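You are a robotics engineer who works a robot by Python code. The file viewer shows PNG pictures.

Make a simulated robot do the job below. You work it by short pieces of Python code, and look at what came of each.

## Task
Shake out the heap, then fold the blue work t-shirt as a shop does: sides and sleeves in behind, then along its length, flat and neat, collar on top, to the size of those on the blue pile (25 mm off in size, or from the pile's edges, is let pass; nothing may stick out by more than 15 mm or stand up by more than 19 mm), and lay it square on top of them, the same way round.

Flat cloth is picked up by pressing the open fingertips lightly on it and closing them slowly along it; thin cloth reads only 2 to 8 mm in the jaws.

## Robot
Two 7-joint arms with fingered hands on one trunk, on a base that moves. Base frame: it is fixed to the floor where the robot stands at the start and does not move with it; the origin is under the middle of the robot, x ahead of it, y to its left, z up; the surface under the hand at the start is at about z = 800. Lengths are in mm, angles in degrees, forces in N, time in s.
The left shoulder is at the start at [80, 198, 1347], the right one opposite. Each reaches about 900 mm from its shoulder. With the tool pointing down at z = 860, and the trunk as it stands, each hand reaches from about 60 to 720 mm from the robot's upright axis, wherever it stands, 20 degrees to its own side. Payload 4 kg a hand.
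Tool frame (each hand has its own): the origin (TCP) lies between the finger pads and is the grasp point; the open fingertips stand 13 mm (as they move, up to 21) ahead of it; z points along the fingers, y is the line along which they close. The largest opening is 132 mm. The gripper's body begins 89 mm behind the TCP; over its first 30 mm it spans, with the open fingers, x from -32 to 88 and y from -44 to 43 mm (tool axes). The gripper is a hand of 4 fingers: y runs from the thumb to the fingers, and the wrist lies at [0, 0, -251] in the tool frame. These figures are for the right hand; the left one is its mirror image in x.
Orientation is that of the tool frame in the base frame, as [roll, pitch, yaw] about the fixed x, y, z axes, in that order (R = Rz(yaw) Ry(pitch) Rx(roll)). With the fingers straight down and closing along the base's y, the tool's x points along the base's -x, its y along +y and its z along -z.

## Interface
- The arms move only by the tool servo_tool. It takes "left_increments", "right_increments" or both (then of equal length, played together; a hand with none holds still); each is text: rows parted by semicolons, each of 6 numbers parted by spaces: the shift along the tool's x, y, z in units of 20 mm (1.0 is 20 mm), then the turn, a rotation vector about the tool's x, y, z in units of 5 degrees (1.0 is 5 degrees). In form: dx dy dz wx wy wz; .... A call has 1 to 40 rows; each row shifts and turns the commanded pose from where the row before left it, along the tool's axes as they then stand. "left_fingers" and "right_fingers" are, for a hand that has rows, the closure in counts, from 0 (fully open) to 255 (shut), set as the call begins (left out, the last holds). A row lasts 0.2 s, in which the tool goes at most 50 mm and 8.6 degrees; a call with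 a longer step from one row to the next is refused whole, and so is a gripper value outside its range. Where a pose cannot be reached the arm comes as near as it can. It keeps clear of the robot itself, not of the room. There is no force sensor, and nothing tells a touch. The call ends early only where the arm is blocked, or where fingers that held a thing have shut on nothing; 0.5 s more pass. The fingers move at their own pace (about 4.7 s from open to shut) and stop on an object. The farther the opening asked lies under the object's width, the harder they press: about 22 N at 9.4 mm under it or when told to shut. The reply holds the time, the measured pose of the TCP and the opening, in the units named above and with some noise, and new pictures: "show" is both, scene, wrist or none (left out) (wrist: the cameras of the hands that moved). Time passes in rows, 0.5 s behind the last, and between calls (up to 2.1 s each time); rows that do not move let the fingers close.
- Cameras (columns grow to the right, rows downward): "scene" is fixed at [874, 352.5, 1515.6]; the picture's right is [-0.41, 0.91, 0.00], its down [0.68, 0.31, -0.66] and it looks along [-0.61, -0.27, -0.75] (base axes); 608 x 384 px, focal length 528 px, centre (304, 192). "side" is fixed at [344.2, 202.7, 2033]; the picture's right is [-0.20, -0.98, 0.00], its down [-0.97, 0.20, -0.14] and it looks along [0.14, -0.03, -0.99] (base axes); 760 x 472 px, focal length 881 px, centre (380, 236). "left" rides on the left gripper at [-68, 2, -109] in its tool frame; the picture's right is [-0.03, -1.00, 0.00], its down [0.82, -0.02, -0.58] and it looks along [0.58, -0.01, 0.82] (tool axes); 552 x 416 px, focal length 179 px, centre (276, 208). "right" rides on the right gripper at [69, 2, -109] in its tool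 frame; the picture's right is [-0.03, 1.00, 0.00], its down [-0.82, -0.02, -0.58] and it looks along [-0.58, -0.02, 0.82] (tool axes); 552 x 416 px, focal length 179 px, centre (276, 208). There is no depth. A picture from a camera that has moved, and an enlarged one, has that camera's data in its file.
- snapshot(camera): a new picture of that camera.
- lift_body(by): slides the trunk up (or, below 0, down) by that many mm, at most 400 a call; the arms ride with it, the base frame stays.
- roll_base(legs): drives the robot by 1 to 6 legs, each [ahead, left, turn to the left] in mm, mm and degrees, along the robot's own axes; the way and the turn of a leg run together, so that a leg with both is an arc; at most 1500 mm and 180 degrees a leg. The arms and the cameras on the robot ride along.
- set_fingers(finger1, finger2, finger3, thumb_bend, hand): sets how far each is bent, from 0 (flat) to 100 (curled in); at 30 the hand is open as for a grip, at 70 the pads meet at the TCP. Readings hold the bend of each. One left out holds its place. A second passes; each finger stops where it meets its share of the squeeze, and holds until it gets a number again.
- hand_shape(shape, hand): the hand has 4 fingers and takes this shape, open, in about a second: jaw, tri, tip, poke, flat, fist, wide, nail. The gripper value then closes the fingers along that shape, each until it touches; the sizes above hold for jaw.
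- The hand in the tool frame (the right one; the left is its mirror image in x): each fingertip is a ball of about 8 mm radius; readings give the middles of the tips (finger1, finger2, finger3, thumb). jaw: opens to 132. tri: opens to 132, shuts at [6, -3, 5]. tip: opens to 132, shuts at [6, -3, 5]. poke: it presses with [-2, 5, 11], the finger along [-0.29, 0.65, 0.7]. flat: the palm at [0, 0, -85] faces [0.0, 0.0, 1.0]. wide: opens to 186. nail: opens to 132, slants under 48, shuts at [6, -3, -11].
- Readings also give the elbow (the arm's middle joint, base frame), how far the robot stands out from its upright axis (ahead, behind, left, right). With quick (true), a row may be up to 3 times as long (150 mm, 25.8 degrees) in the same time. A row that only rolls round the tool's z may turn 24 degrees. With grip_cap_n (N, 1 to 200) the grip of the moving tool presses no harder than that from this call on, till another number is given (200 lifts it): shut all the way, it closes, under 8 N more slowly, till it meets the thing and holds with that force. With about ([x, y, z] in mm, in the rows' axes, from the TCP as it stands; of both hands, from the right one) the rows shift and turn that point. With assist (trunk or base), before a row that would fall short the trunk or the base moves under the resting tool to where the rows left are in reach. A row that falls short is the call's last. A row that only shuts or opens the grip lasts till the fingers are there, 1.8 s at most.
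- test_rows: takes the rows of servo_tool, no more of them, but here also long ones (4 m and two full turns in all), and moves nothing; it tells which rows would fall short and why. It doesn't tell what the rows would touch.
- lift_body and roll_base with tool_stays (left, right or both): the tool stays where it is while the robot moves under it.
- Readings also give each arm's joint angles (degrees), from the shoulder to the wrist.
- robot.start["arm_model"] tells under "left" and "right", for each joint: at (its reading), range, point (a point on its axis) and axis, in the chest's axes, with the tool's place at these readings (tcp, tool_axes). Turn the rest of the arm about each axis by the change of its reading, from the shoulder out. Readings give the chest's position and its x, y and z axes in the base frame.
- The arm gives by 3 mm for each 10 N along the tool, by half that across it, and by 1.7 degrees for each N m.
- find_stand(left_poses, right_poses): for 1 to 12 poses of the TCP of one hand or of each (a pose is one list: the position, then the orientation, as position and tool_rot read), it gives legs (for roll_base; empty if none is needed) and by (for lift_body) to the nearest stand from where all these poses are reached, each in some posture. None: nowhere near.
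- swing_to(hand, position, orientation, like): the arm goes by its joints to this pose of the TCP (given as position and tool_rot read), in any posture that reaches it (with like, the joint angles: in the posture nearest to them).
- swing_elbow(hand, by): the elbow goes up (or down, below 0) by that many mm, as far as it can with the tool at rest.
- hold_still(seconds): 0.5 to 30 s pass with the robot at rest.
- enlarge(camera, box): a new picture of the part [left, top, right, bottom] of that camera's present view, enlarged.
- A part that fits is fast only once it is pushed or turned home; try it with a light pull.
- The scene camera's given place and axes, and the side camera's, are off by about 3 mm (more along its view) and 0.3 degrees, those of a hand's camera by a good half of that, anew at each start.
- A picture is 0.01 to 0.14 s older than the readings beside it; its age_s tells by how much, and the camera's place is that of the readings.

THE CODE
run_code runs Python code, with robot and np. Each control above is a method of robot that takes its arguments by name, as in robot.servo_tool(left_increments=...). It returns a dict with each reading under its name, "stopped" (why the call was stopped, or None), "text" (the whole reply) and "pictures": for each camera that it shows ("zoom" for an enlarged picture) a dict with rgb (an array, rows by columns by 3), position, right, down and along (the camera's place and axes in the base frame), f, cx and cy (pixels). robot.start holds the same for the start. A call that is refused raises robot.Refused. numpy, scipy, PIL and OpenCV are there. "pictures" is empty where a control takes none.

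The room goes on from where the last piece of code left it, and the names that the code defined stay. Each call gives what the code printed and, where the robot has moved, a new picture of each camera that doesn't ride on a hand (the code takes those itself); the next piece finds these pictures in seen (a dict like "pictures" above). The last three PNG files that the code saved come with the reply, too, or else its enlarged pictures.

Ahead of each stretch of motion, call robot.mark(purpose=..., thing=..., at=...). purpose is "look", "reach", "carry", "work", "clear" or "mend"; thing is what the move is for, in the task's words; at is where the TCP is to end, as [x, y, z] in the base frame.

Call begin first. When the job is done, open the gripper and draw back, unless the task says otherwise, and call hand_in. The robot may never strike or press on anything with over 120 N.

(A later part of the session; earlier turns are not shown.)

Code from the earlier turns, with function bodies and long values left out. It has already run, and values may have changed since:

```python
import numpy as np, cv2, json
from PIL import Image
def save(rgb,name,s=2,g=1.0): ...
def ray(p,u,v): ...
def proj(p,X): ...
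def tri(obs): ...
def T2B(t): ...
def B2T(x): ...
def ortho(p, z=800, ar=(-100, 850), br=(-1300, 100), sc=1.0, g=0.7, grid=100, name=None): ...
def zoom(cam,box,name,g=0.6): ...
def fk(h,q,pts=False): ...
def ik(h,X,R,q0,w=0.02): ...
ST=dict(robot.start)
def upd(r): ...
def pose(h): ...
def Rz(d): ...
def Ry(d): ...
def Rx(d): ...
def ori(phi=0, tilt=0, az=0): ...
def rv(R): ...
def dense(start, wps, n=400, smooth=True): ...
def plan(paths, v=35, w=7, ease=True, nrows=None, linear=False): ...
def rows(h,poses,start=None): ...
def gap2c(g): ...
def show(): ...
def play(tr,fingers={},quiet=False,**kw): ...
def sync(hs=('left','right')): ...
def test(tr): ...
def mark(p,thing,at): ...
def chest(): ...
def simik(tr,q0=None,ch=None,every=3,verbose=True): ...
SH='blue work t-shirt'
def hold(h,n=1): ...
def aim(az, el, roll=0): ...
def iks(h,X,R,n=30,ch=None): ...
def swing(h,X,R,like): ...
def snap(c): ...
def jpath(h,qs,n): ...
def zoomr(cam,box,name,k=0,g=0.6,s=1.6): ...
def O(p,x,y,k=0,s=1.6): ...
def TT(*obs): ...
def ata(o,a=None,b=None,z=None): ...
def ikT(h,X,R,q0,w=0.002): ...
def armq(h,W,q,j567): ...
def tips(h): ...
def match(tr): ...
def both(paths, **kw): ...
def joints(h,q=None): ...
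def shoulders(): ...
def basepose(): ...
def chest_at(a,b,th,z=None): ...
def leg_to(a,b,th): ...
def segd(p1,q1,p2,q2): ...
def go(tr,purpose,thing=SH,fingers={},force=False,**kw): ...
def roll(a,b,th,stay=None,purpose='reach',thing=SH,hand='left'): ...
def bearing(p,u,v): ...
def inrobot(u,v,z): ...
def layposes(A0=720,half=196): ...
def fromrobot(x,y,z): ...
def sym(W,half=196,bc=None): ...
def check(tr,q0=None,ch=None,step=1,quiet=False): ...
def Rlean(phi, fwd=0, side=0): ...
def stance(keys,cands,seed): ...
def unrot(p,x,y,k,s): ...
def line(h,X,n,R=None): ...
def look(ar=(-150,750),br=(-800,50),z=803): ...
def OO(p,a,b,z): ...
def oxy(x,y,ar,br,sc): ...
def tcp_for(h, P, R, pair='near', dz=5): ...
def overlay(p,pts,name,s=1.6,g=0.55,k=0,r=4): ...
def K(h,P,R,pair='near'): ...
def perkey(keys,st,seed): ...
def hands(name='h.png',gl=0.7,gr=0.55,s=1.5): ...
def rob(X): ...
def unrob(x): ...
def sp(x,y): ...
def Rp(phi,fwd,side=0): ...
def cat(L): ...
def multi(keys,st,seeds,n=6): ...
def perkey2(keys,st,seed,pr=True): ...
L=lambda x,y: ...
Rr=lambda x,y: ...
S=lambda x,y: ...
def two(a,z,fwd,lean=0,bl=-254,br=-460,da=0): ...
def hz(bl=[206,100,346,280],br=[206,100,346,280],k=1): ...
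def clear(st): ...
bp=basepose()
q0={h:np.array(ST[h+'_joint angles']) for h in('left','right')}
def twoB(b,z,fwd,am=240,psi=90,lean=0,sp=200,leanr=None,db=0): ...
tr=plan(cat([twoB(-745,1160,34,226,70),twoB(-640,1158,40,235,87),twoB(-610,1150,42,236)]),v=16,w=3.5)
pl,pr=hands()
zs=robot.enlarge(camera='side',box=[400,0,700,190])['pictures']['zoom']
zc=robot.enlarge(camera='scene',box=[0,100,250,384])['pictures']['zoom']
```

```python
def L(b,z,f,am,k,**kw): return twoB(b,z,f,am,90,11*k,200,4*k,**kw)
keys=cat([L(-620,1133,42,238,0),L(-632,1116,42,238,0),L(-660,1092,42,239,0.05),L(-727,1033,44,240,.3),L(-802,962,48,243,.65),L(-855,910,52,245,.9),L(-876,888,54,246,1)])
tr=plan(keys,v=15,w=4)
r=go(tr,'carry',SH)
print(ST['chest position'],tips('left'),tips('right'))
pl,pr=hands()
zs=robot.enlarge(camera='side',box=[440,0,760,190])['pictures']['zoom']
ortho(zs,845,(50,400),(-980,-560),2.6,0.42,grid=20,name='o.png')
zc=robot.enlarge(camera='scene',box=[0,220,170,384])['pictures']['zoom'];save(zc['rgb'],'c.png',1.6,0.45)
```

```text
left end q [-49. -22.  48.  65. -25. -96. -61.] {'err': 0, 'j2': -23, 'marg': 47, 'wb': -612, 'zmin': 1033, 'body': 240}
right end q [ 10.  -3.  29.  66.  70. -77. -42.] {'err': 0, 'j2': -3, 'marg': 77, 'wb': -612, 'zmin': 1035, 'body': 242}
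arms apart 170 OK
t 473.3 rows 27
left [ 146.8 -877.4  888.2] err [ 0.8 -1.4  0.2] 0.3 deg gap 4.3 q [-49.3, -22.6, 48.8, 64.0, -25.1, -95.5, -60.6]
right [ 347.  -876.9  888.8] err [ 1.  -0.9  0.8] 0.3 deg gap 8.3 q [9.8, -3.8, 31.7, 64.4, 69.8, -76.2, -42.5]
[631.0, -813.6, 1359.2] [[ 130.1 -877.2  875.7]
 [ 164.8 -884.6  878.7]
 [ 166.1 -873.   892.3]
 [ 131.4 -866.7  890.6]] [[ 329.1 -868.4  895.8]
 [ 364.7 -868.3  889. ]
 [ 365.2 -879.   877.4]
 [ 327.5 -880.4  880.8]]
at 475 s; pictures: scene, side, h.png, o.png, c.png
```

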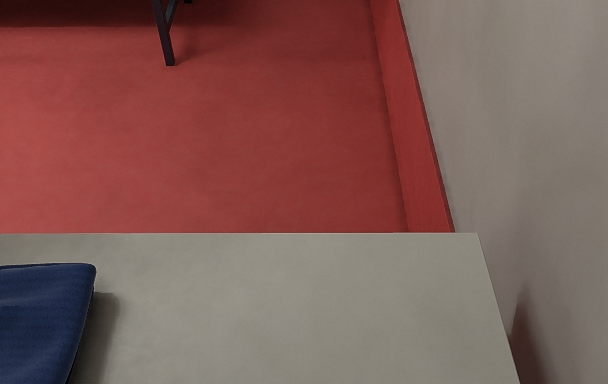

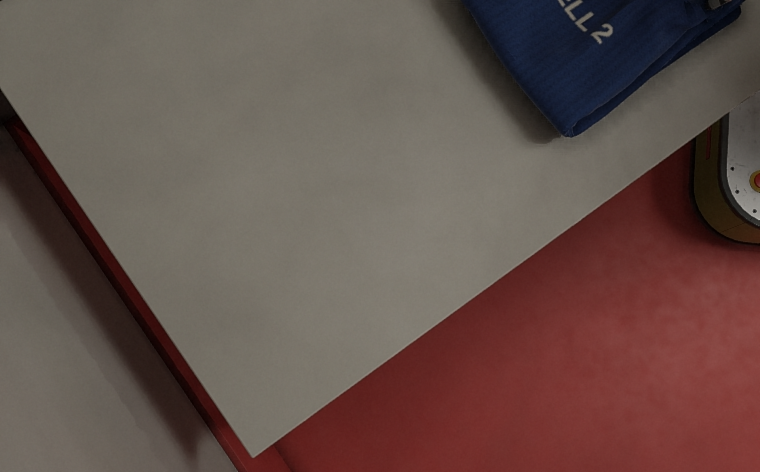

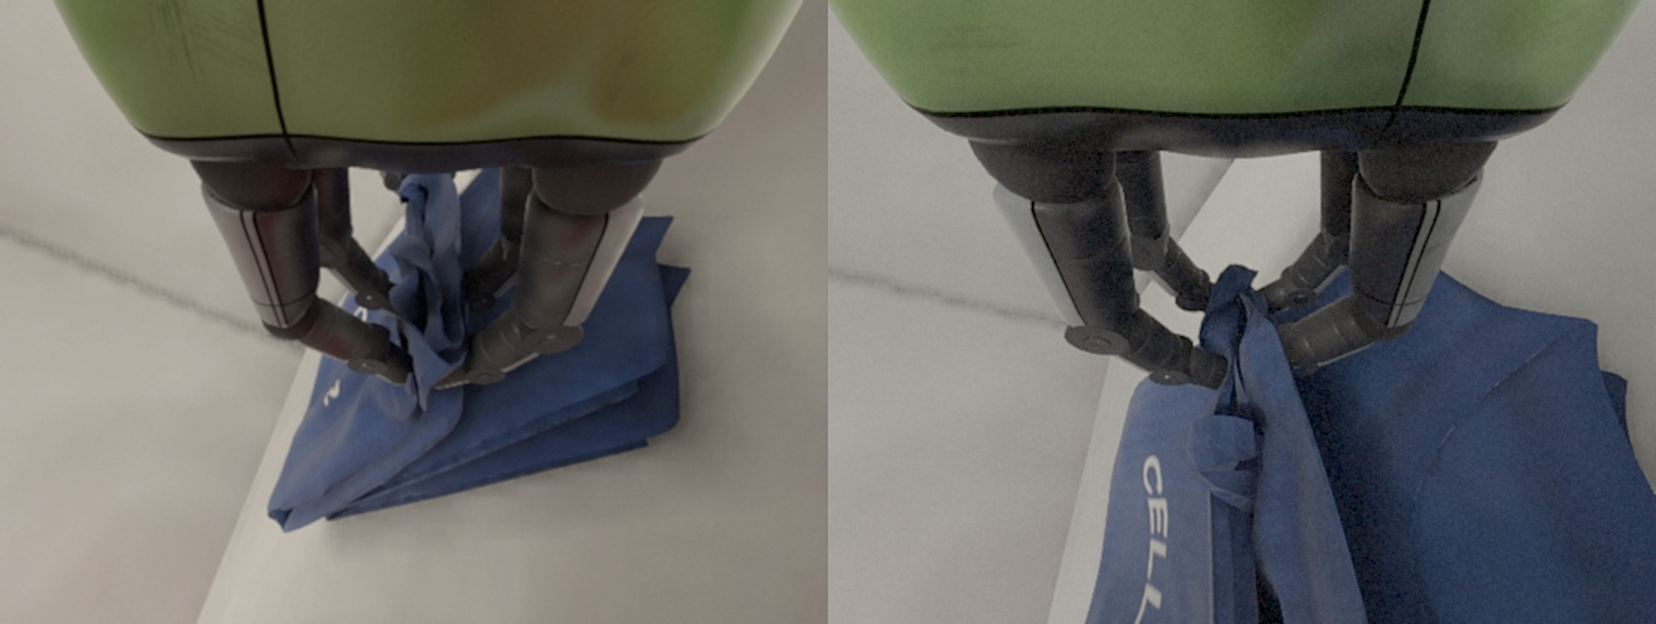

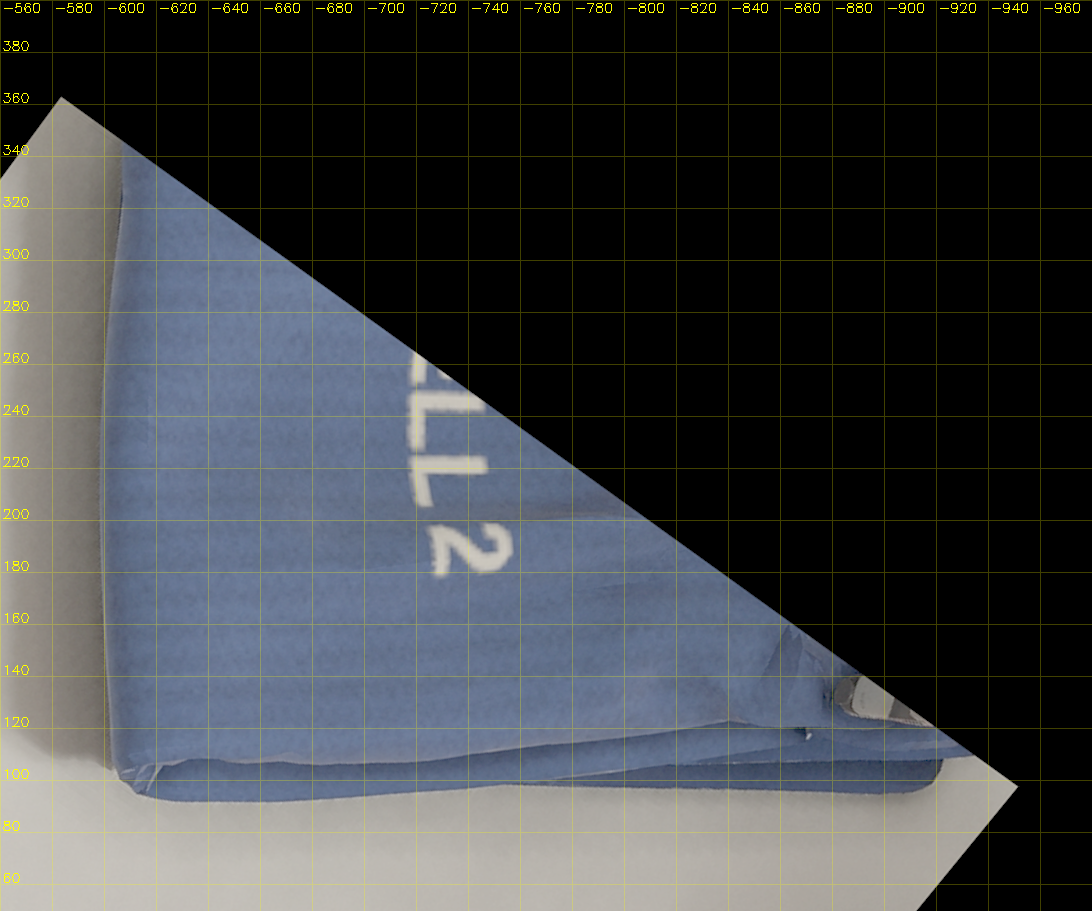

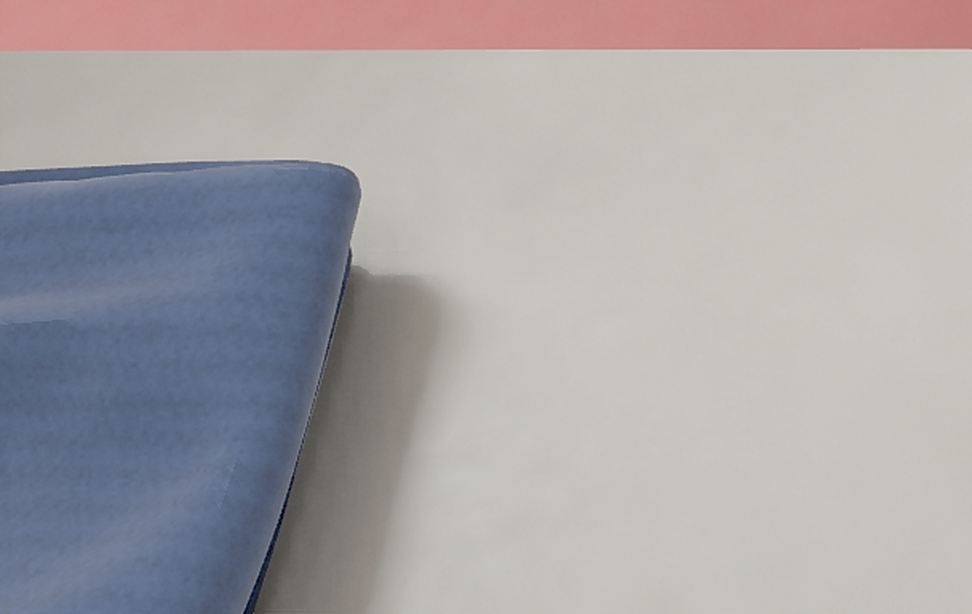

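```python
zl=robot.enlarge(camera='left',box=[60,20,400,280])['pictures']['zoom'];zr=robot.enlarge(camera='right',box=[200,0,440,260])['pictures']['zoom']
a=np.rot90(np.clip(255*(zl['rgb']/255.)**0.55,0,255).astype(np.uint8),2);b=np.rot90(np.clip(255*(zr['rgb']/255.)**0.5,0,255).astype(np.uint8),2)
save(np.hstack([a,b]),'hz.png',1.7)
print(TT(O(zc,360,185),OO(zs,104,-604,845)))
a=ortho(pl,850,(50,430),(-1020,-570),1.8,0.6,grid=50);b=ortho(pr,850,(50,430),(-1020,-570),1.8,0.5,grid=50)
Image.fromarray(np.hstack([a,b])).save('o.png')
a=ortho(zc,850,(50,350),(-780,-560),2.6,0.45,grid=20);b=ortho(zs,850,(50,350),(-780,-560),2.6,0.42,grid=20)
Image.fromarray(np.hstack([a,b])).save('o2.png')
```

```text
(array([ 104.6, -606.9,  844.3]), [[4.3, 0.2], [3.1, -3.3]])
at 478 s; pictures: hz.png, o.png, o2.png
```

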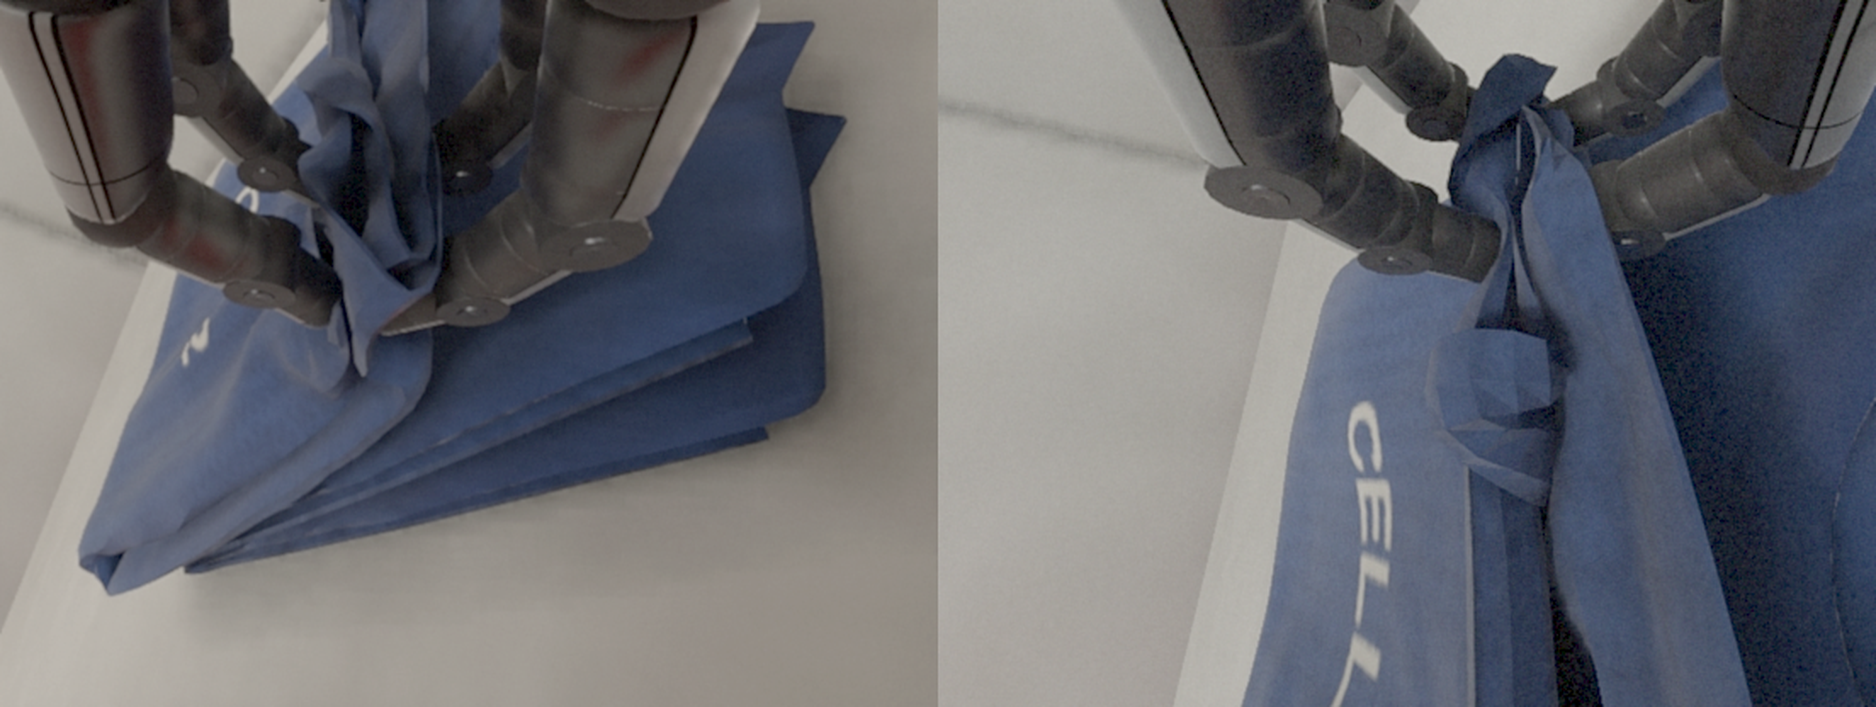

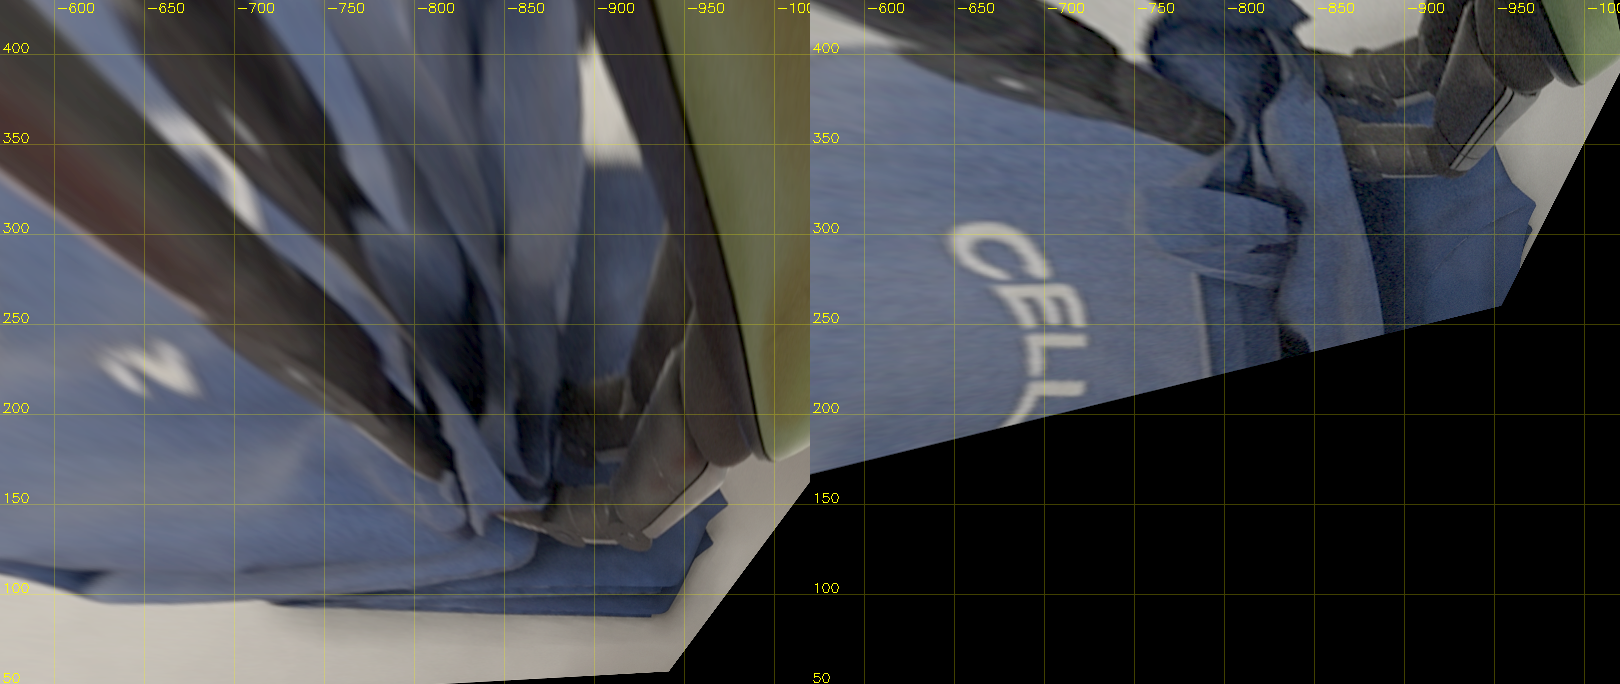

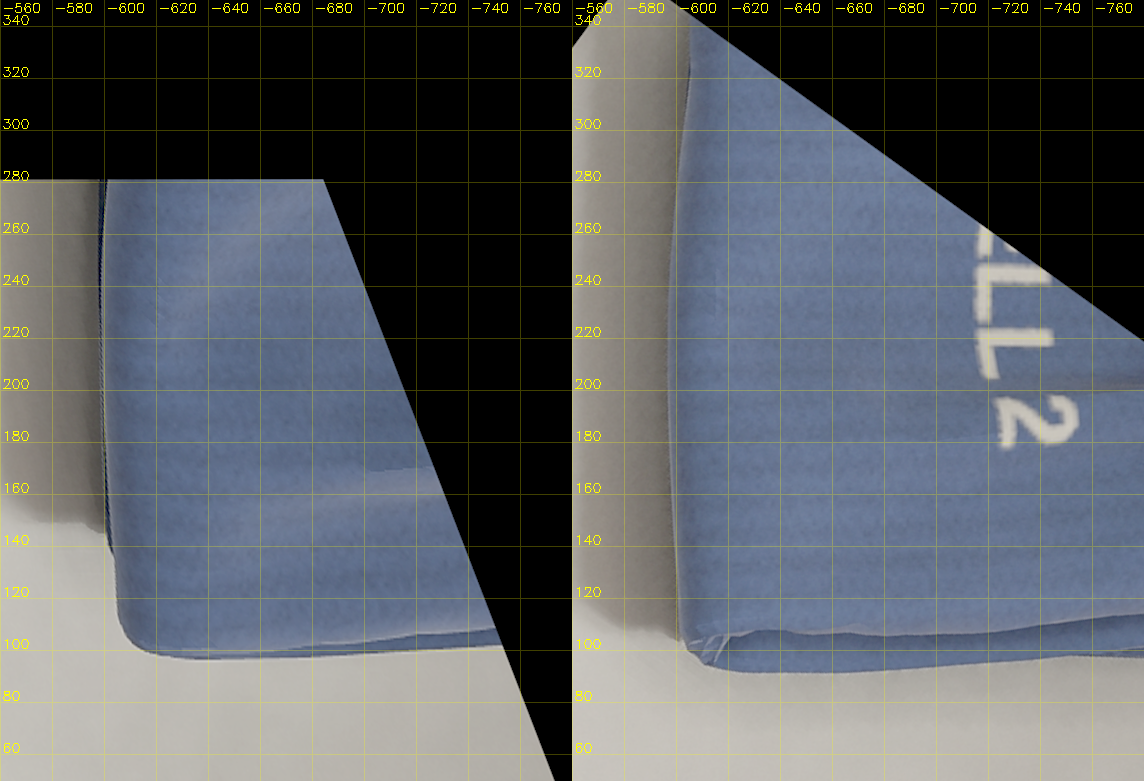

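```python
keys=cat([L(-890,882,54,247,1),L(-902,879,54,248,1)])
tr=plan(keys,v=6,w=4)
r=go(tr,'carry',SH)
print(tips('left'),tips('right'))
def look(name='o.png'):
    global zs,zc
    zs=robot.enlarge(camera='side',box=[440,0,760,190])['pictures']['zoom']
    zc=robot.enlarge(camera='scene',box=[0,220,170,384])['pictures']['zoom']
    a=ortho(zc,850,(50,380),(-780,-560),2.6,0.45,grid=20);b=ortho(zs,850,(50,380),(-960,-560),2.6,0.42,grid=20)
    Image.fromarray(np.hstack([a,b])).save(name)
look()
zl,zr=hz([100,60,400,290],[140,60,420,290],2)
```

```text
left end q [-53. -21.  48.  62. -24. -98. -56.] {'err': 0, 'j2': -22, 'marg': 54, 'wb': -877, 'zmin': 1024, 'body': 237}
right end q [ 13.  -6.  31.  65.  71. -78. -45.] {'err': 0, 'j2': -6, 'marg': 86, 'wb': -877, 'zmin': 1026, 'body': 235}
arms apart 161 OK
t 482.4 rows 7
left [ 148.7 -903.1  878.9] err [ 0.7 -1.1 -0.1] 0.2 deg gap 4.3 q [-53.5, -21.3, 47.9, 62.0, -24.3, -98.8, -55.3]
right [ 348.5 -903.2  879.9] err [ 0.5 -1.2  0.9] 0.3 deg gap 8.3 q [12.9, -6.5, 31.8, 66.1, 71.9, -78.4, -44.6]
[[ 131.9 -902.9  866.4]
 [ 166.7 -910.3  869.4]
 [ 168.  -898.7  883. ]
 [ 133.3 -892.4  881.3]] [[ 330.6 -894.7  886.9]
 [ 366.2 -894.6  880.1]
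 [ 366.7 -905.3  868.5]
 [ 329.  -906.7  871.9]]
at 483 s; pictures: scene, side, o.png, hz.png
```

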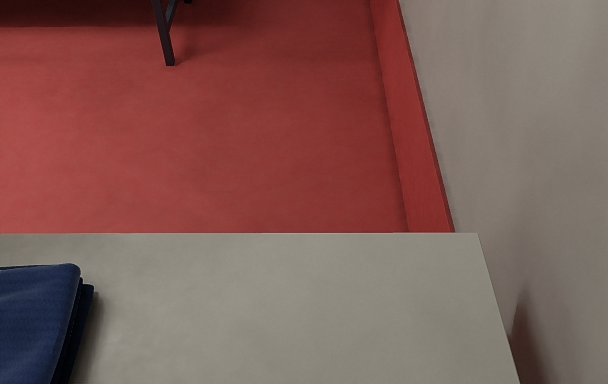

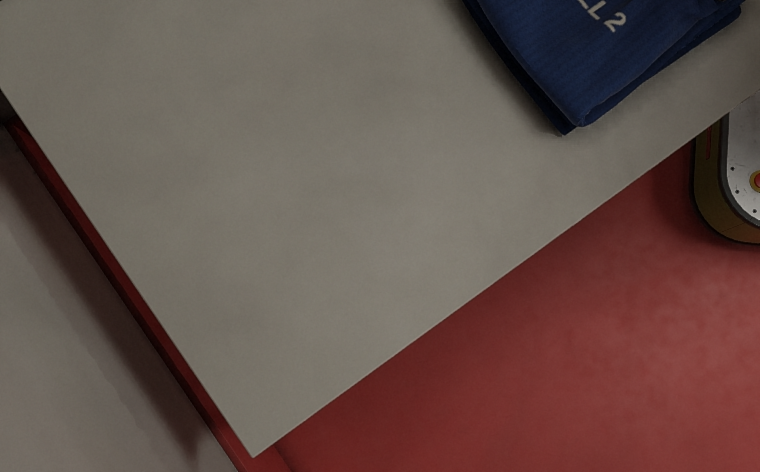

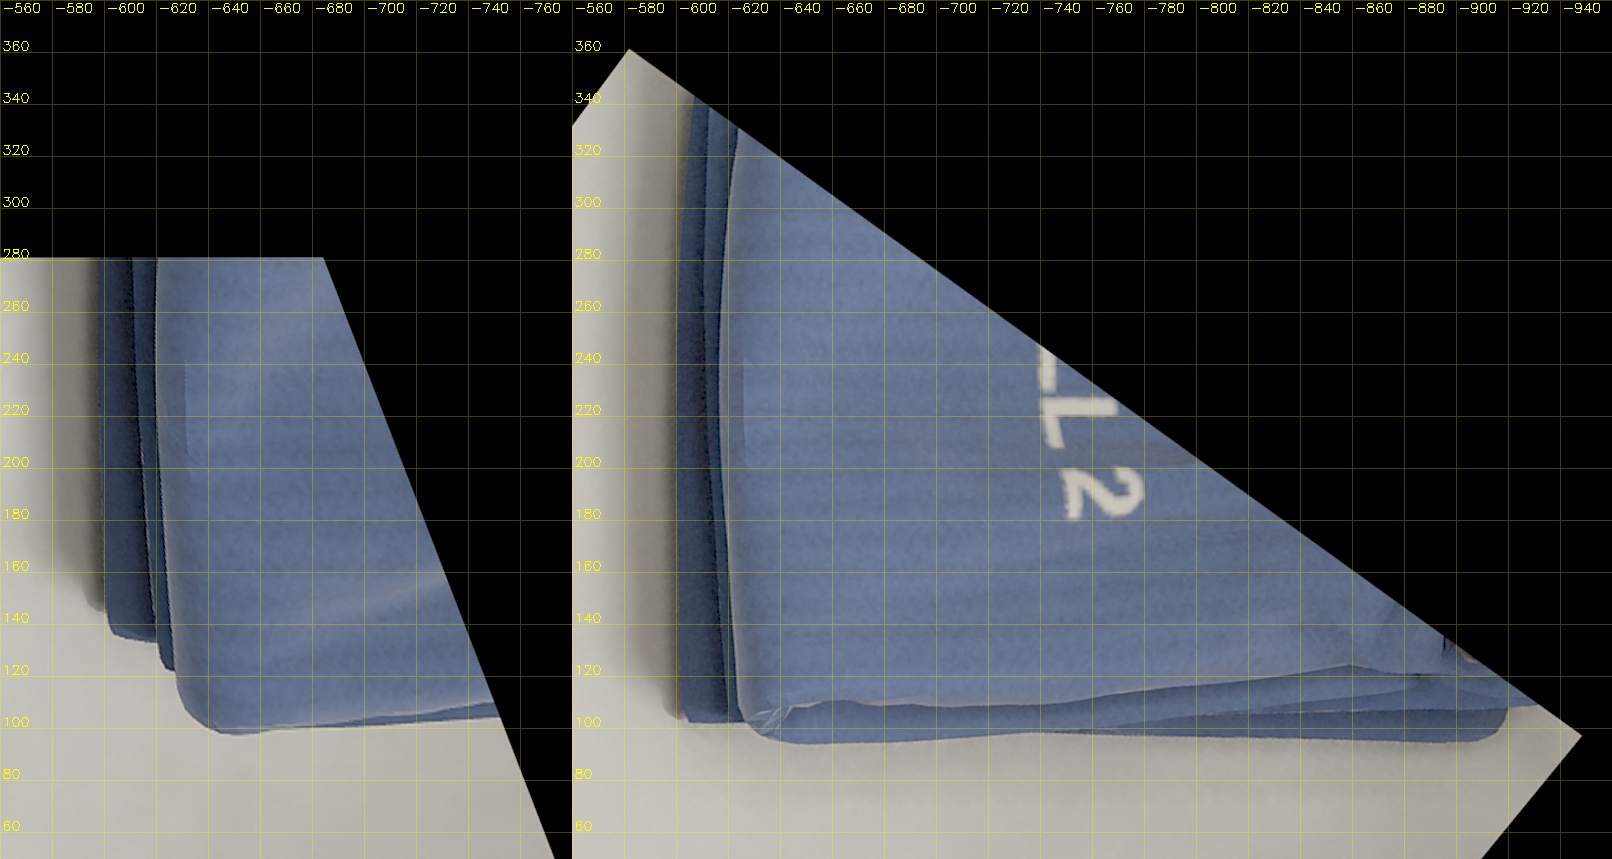

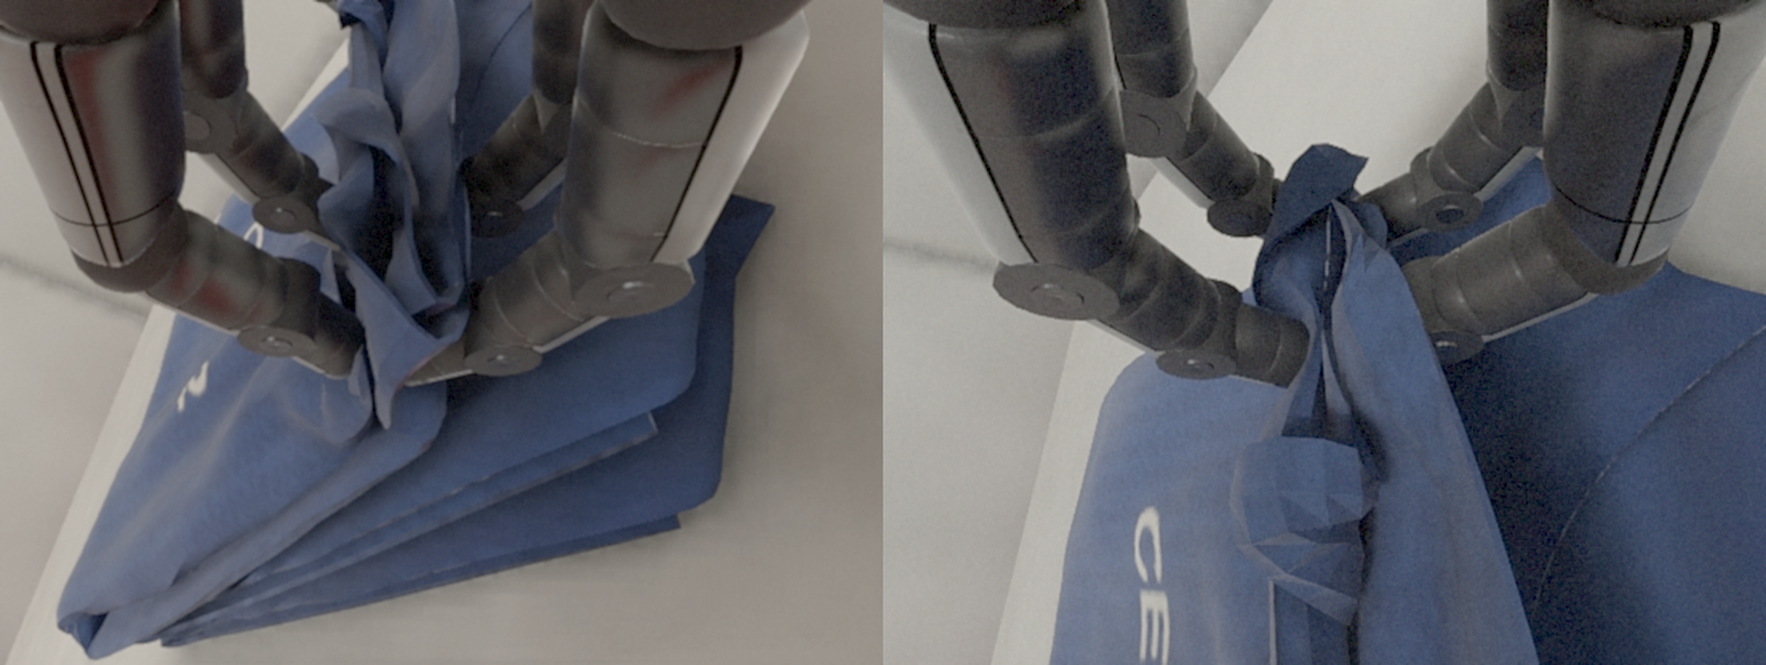

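```python
tr=plan(cat([L(-897,886,53,248,1)]),nrows=5,ease=False)
r=go(tr,'clear',SH,fingers={'left':gap2c(32),'right':gap2c(32)})
print(tips('left'),tips('right'))
look()
zl,zr=hz([130,60,400,290],[150,60,420,290],2)
```

```text
left end q [-52. -22.  49.  63. -23. -98. -58.] {'err': 0, 'j2': -22, 'marg': 54, 'wb': -897, 'zmin': 1026, 'body': 237}
right end q [ 12.  -5.  33.  66.  70. -79. -42.] {'err': 0, 'j2': -6, 'marg': 85, 'wb': -897, 'zmin': 1029, 'body': 235}
arms apart 161 OK
t 484.0 rows 5
left [ 149.1 -898.7  886.1] err [ 1.1 -1.7  0.1] 0.3 deg gap 33.1 q [-52.6, -22.0, 48.9, 63.1, -23.5, -98.9, -57.1]
right [ 348.2 -898.   886.4] err [ 0.2 -1.   0.4] 0.3 deg gap 32.4 q [12.1, -5.9, 32.8, 65.9, 70.9, -79.9, -42.2]
[[ 132.2 -906.3  862. ]
 [ 167.  -912.6  865.1]
 [ 168.1 -882.6  904.5]
 [ 131.4 -877.5  901. ]] [[ 329.9 -880.3  902.9]
 [ 365.9 -879.   902.4]
 [ 365.6 -907.9  863.1]
 [ 329.4 -910.2  863.7]]
at 484 s; pictures: scene, side, o.png, hz.png
```

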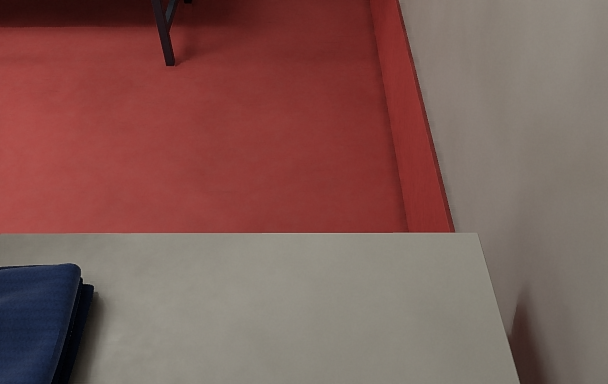

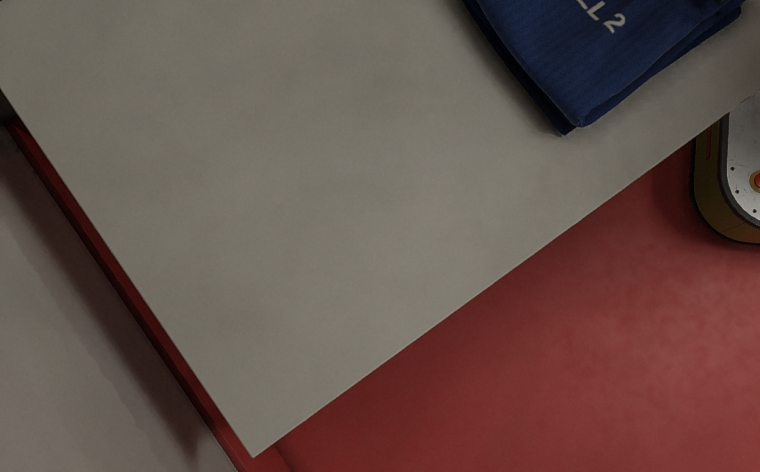

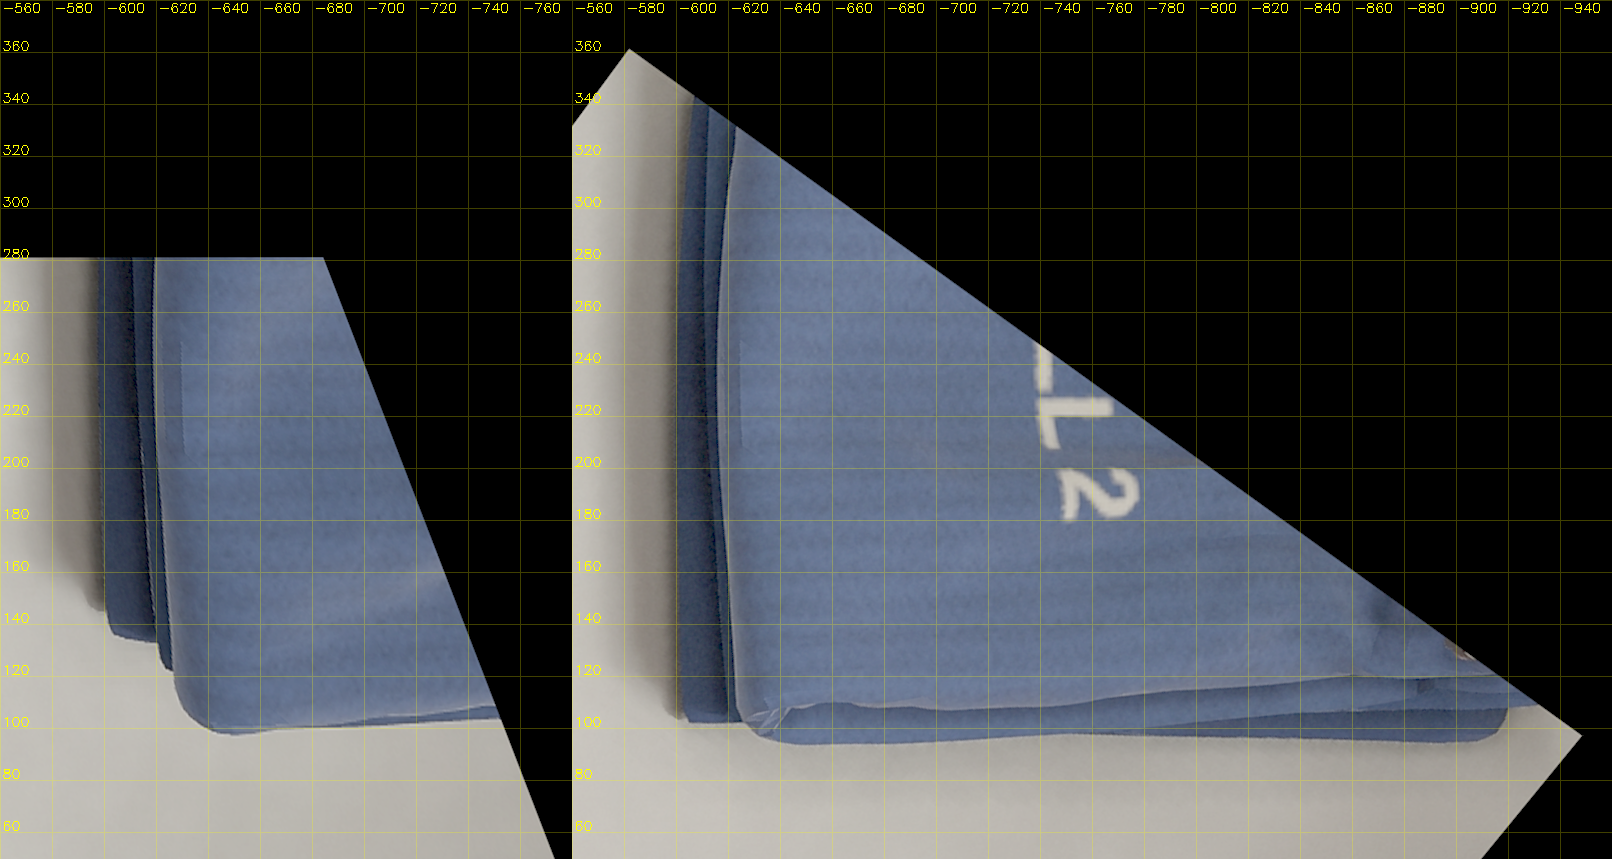

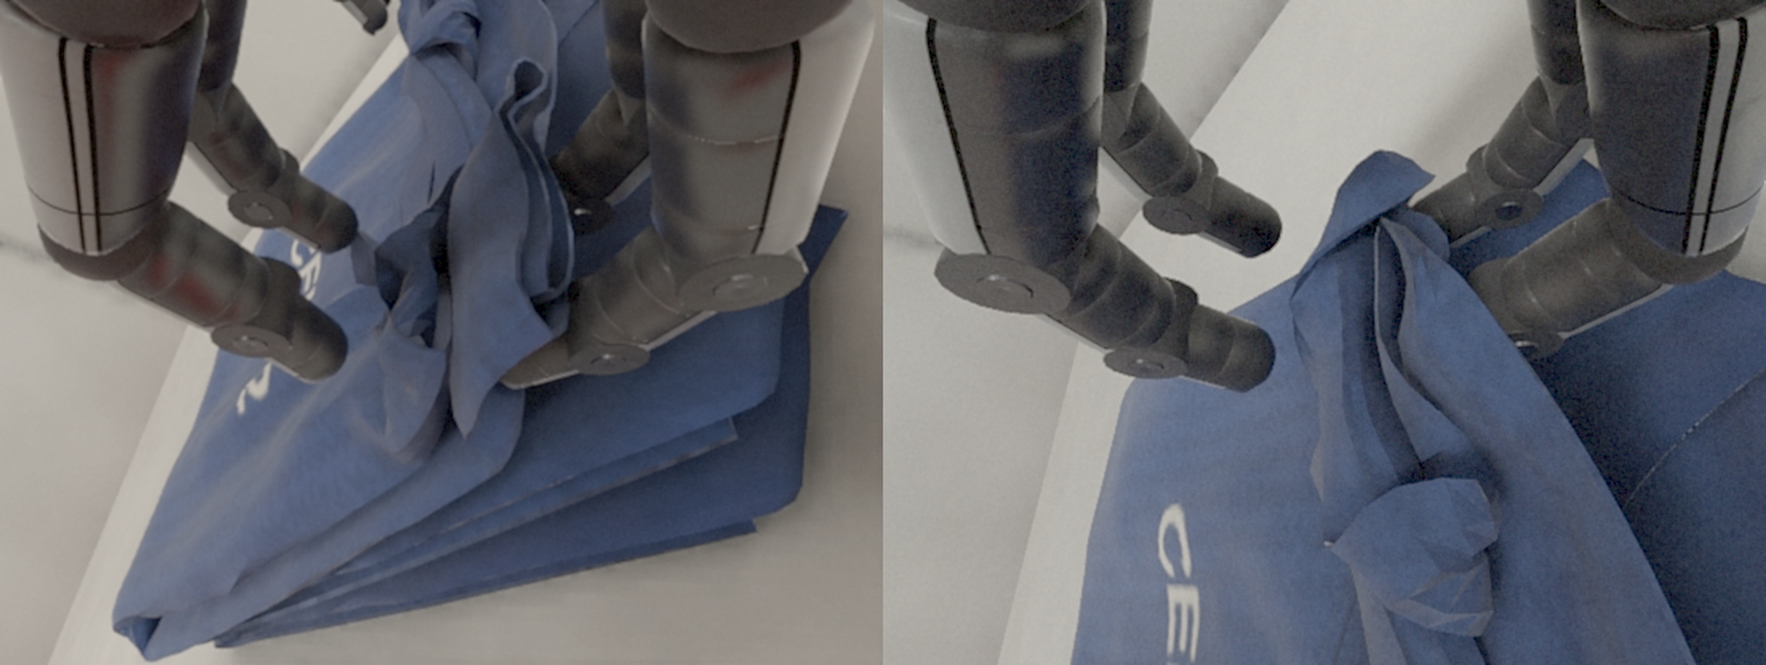

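```python
keys=cat([L(-925,885,50,248,1),L(-958,884,42,248,1),L(-982,900,32,248,.9),L(-985,950,22,248,.7)])
tr=plan(keys,v=13,w=4)
r=go(tr,'clear',SH)
print(tips('left'),tips('right'))
pl,pr=hands()
zl,zr=hz([200,20,500,290],[200,0,520,290],2)
a=ortho(pl,848,(50,430),(-1020,-570),1.8,0.6,grid=50);b=ortho(pr,848,(50,430),(-1020,-570),1.8,0.5,grid=50)
Image.fromarray(np.hstack([a,b])).save('o.png')
```

```text
left end q [ -49.  -27.   70.   67.   22. -126.  -52.] {'err': 0, 'j2': -27, 'marg': 38, 'wb': -901, 'zmin': 1036, 'body': 234}
right end q [   9.  -12.   57.   67.   62. -124.   -3.] {'err': 0, 'j2': -13, 'marg': 40, 'wb': -901, 'zmin': 1038, 'body': 219}
arms apart 148 OK
t 487.3 rows 14
left [ 149.5 -986.5  950.1] err [ 1.5 -1.5  0.1] 0.1 deg gap 32.8 q [-49.8, -26.8, 69.7, 67.2, 22.2, -126.4, -51.5]
right [ 348.3 -985.9  949.9] err [ 0.3 -0.9 -0.1] 0.2 deg gap 32.4 q [9.5, -12.5, 56.8, 68.1, 62.2, -123.8, -3.2]
[[  132.1 -1005.9   934.4]
 [  167.8 -1007.4   939. ]
 [  167.5  -963.3   957. ]
 [  131.3  -961.1   952.8]] [[  330.1  -962.1   954.5]
 [  366.1  -960.9   953.2]
 [  365.9 -1006.5   935.4]
 [  330.  -1007.    936.5]]
at 487 s; pictures: scene, side, h.png, hz.png, o.png
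```

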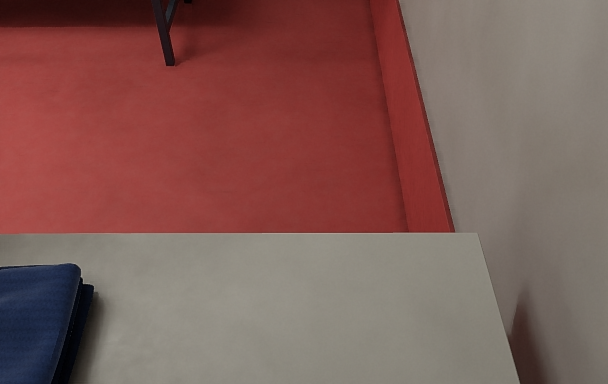

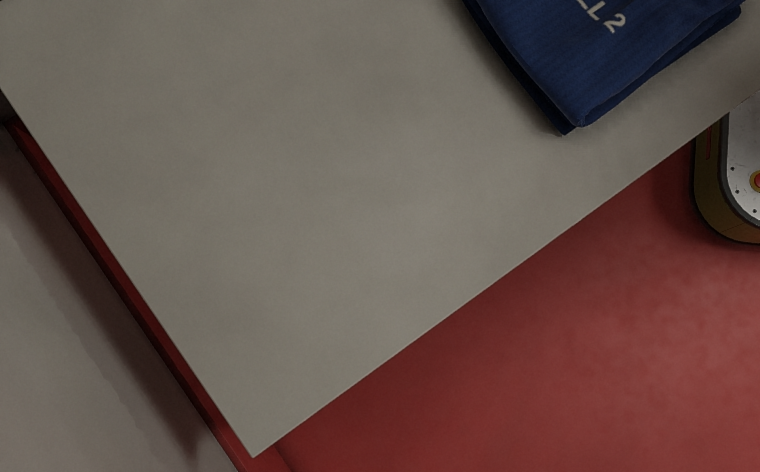

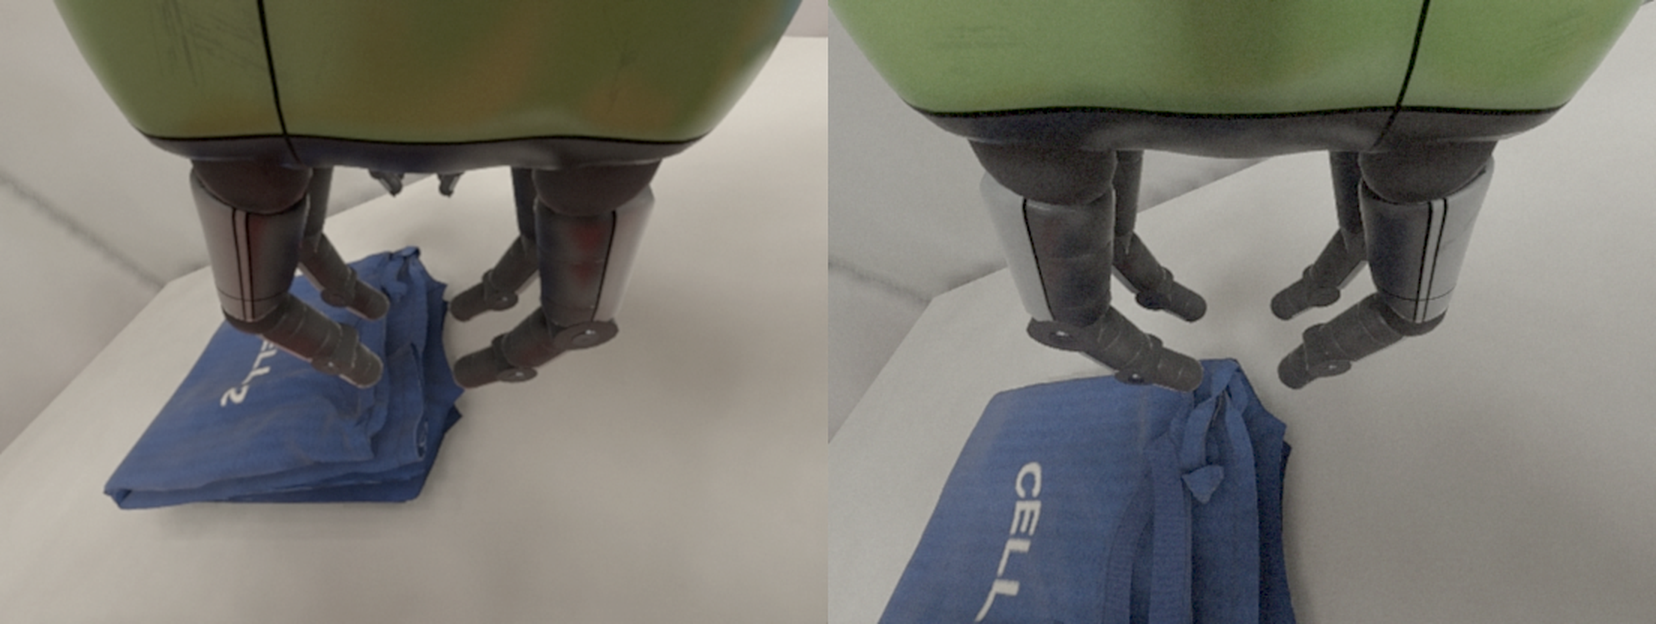

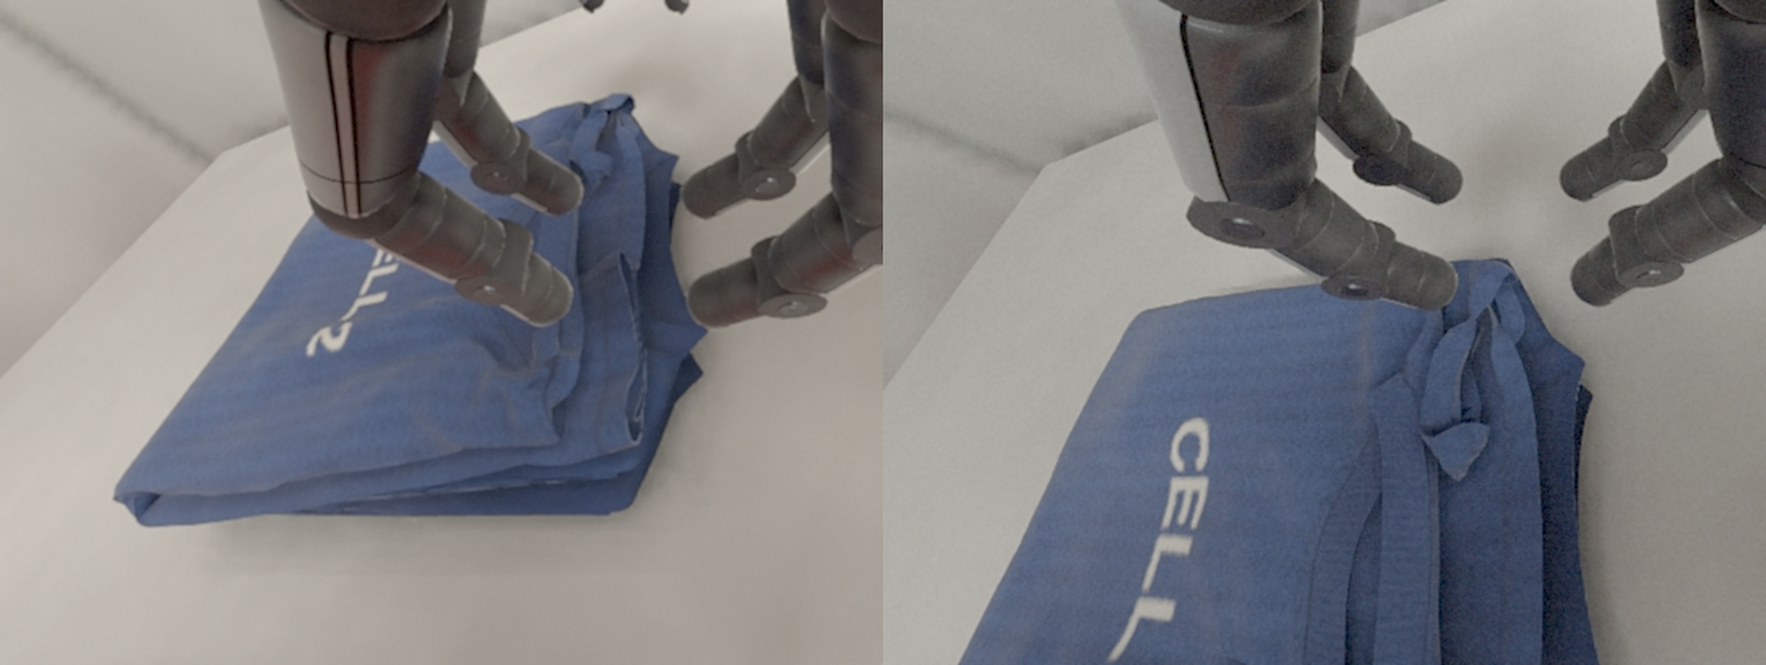

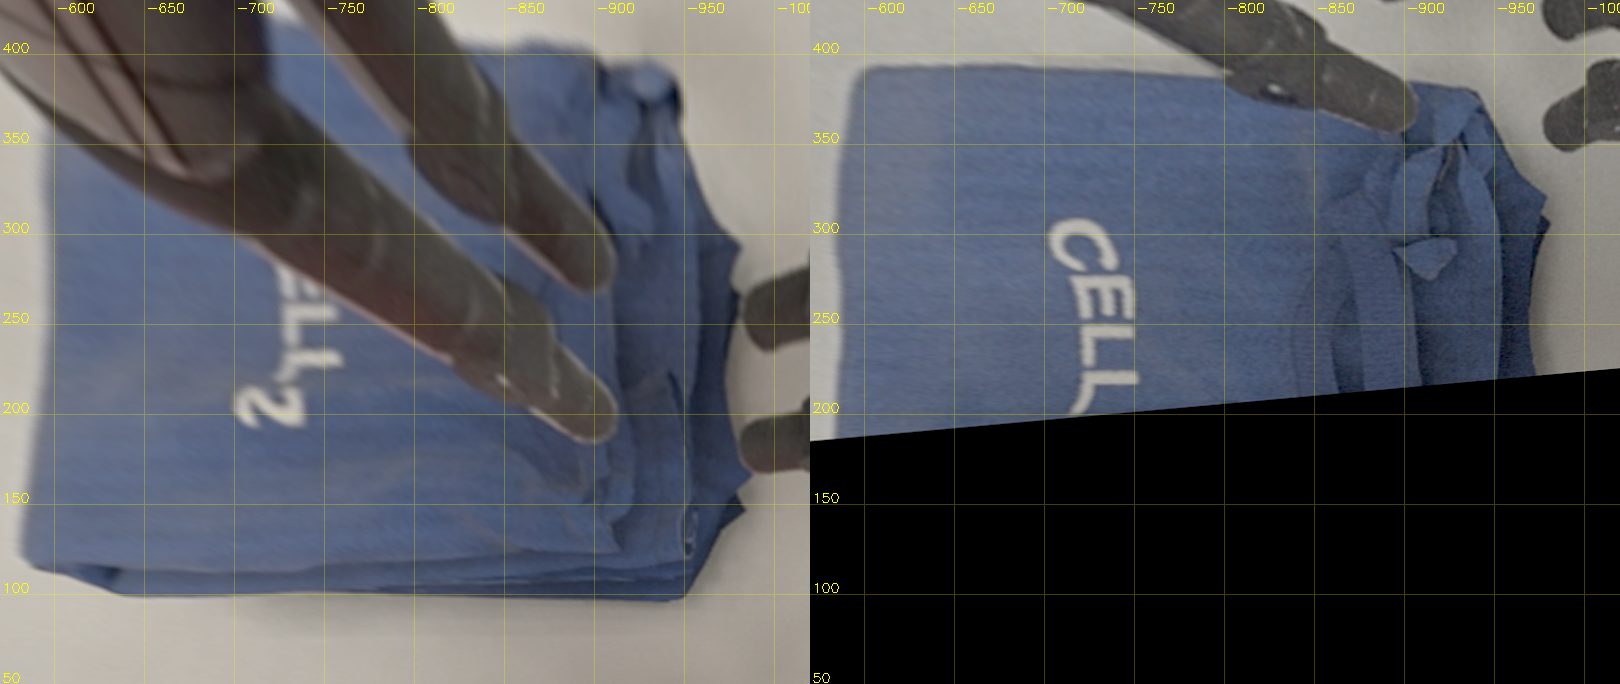

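```python
zl=robot.enlarge(camera='left',box=[235,85,365,185])['pictures']['zoom'];save(np.rot90(zl['rgb'],2),'zl.png',2.2,0.5)
zl2=robot.enlarge(camera='left',box=[245,190,325,260])['pictures']['zoom'];save(np.rot90(zl2['rgb'],2),'zl2.png',2.0,0.5)
zr=robot.enlarge(camera='right',box=[235,50,385,190])['pictures']['zoom'];save(np.rot90(zr['rgb'],2),'zr.png',2.2,0.42)
```

```text
at 487 s; pictures: zl.png, zl2.png, zr.png
```

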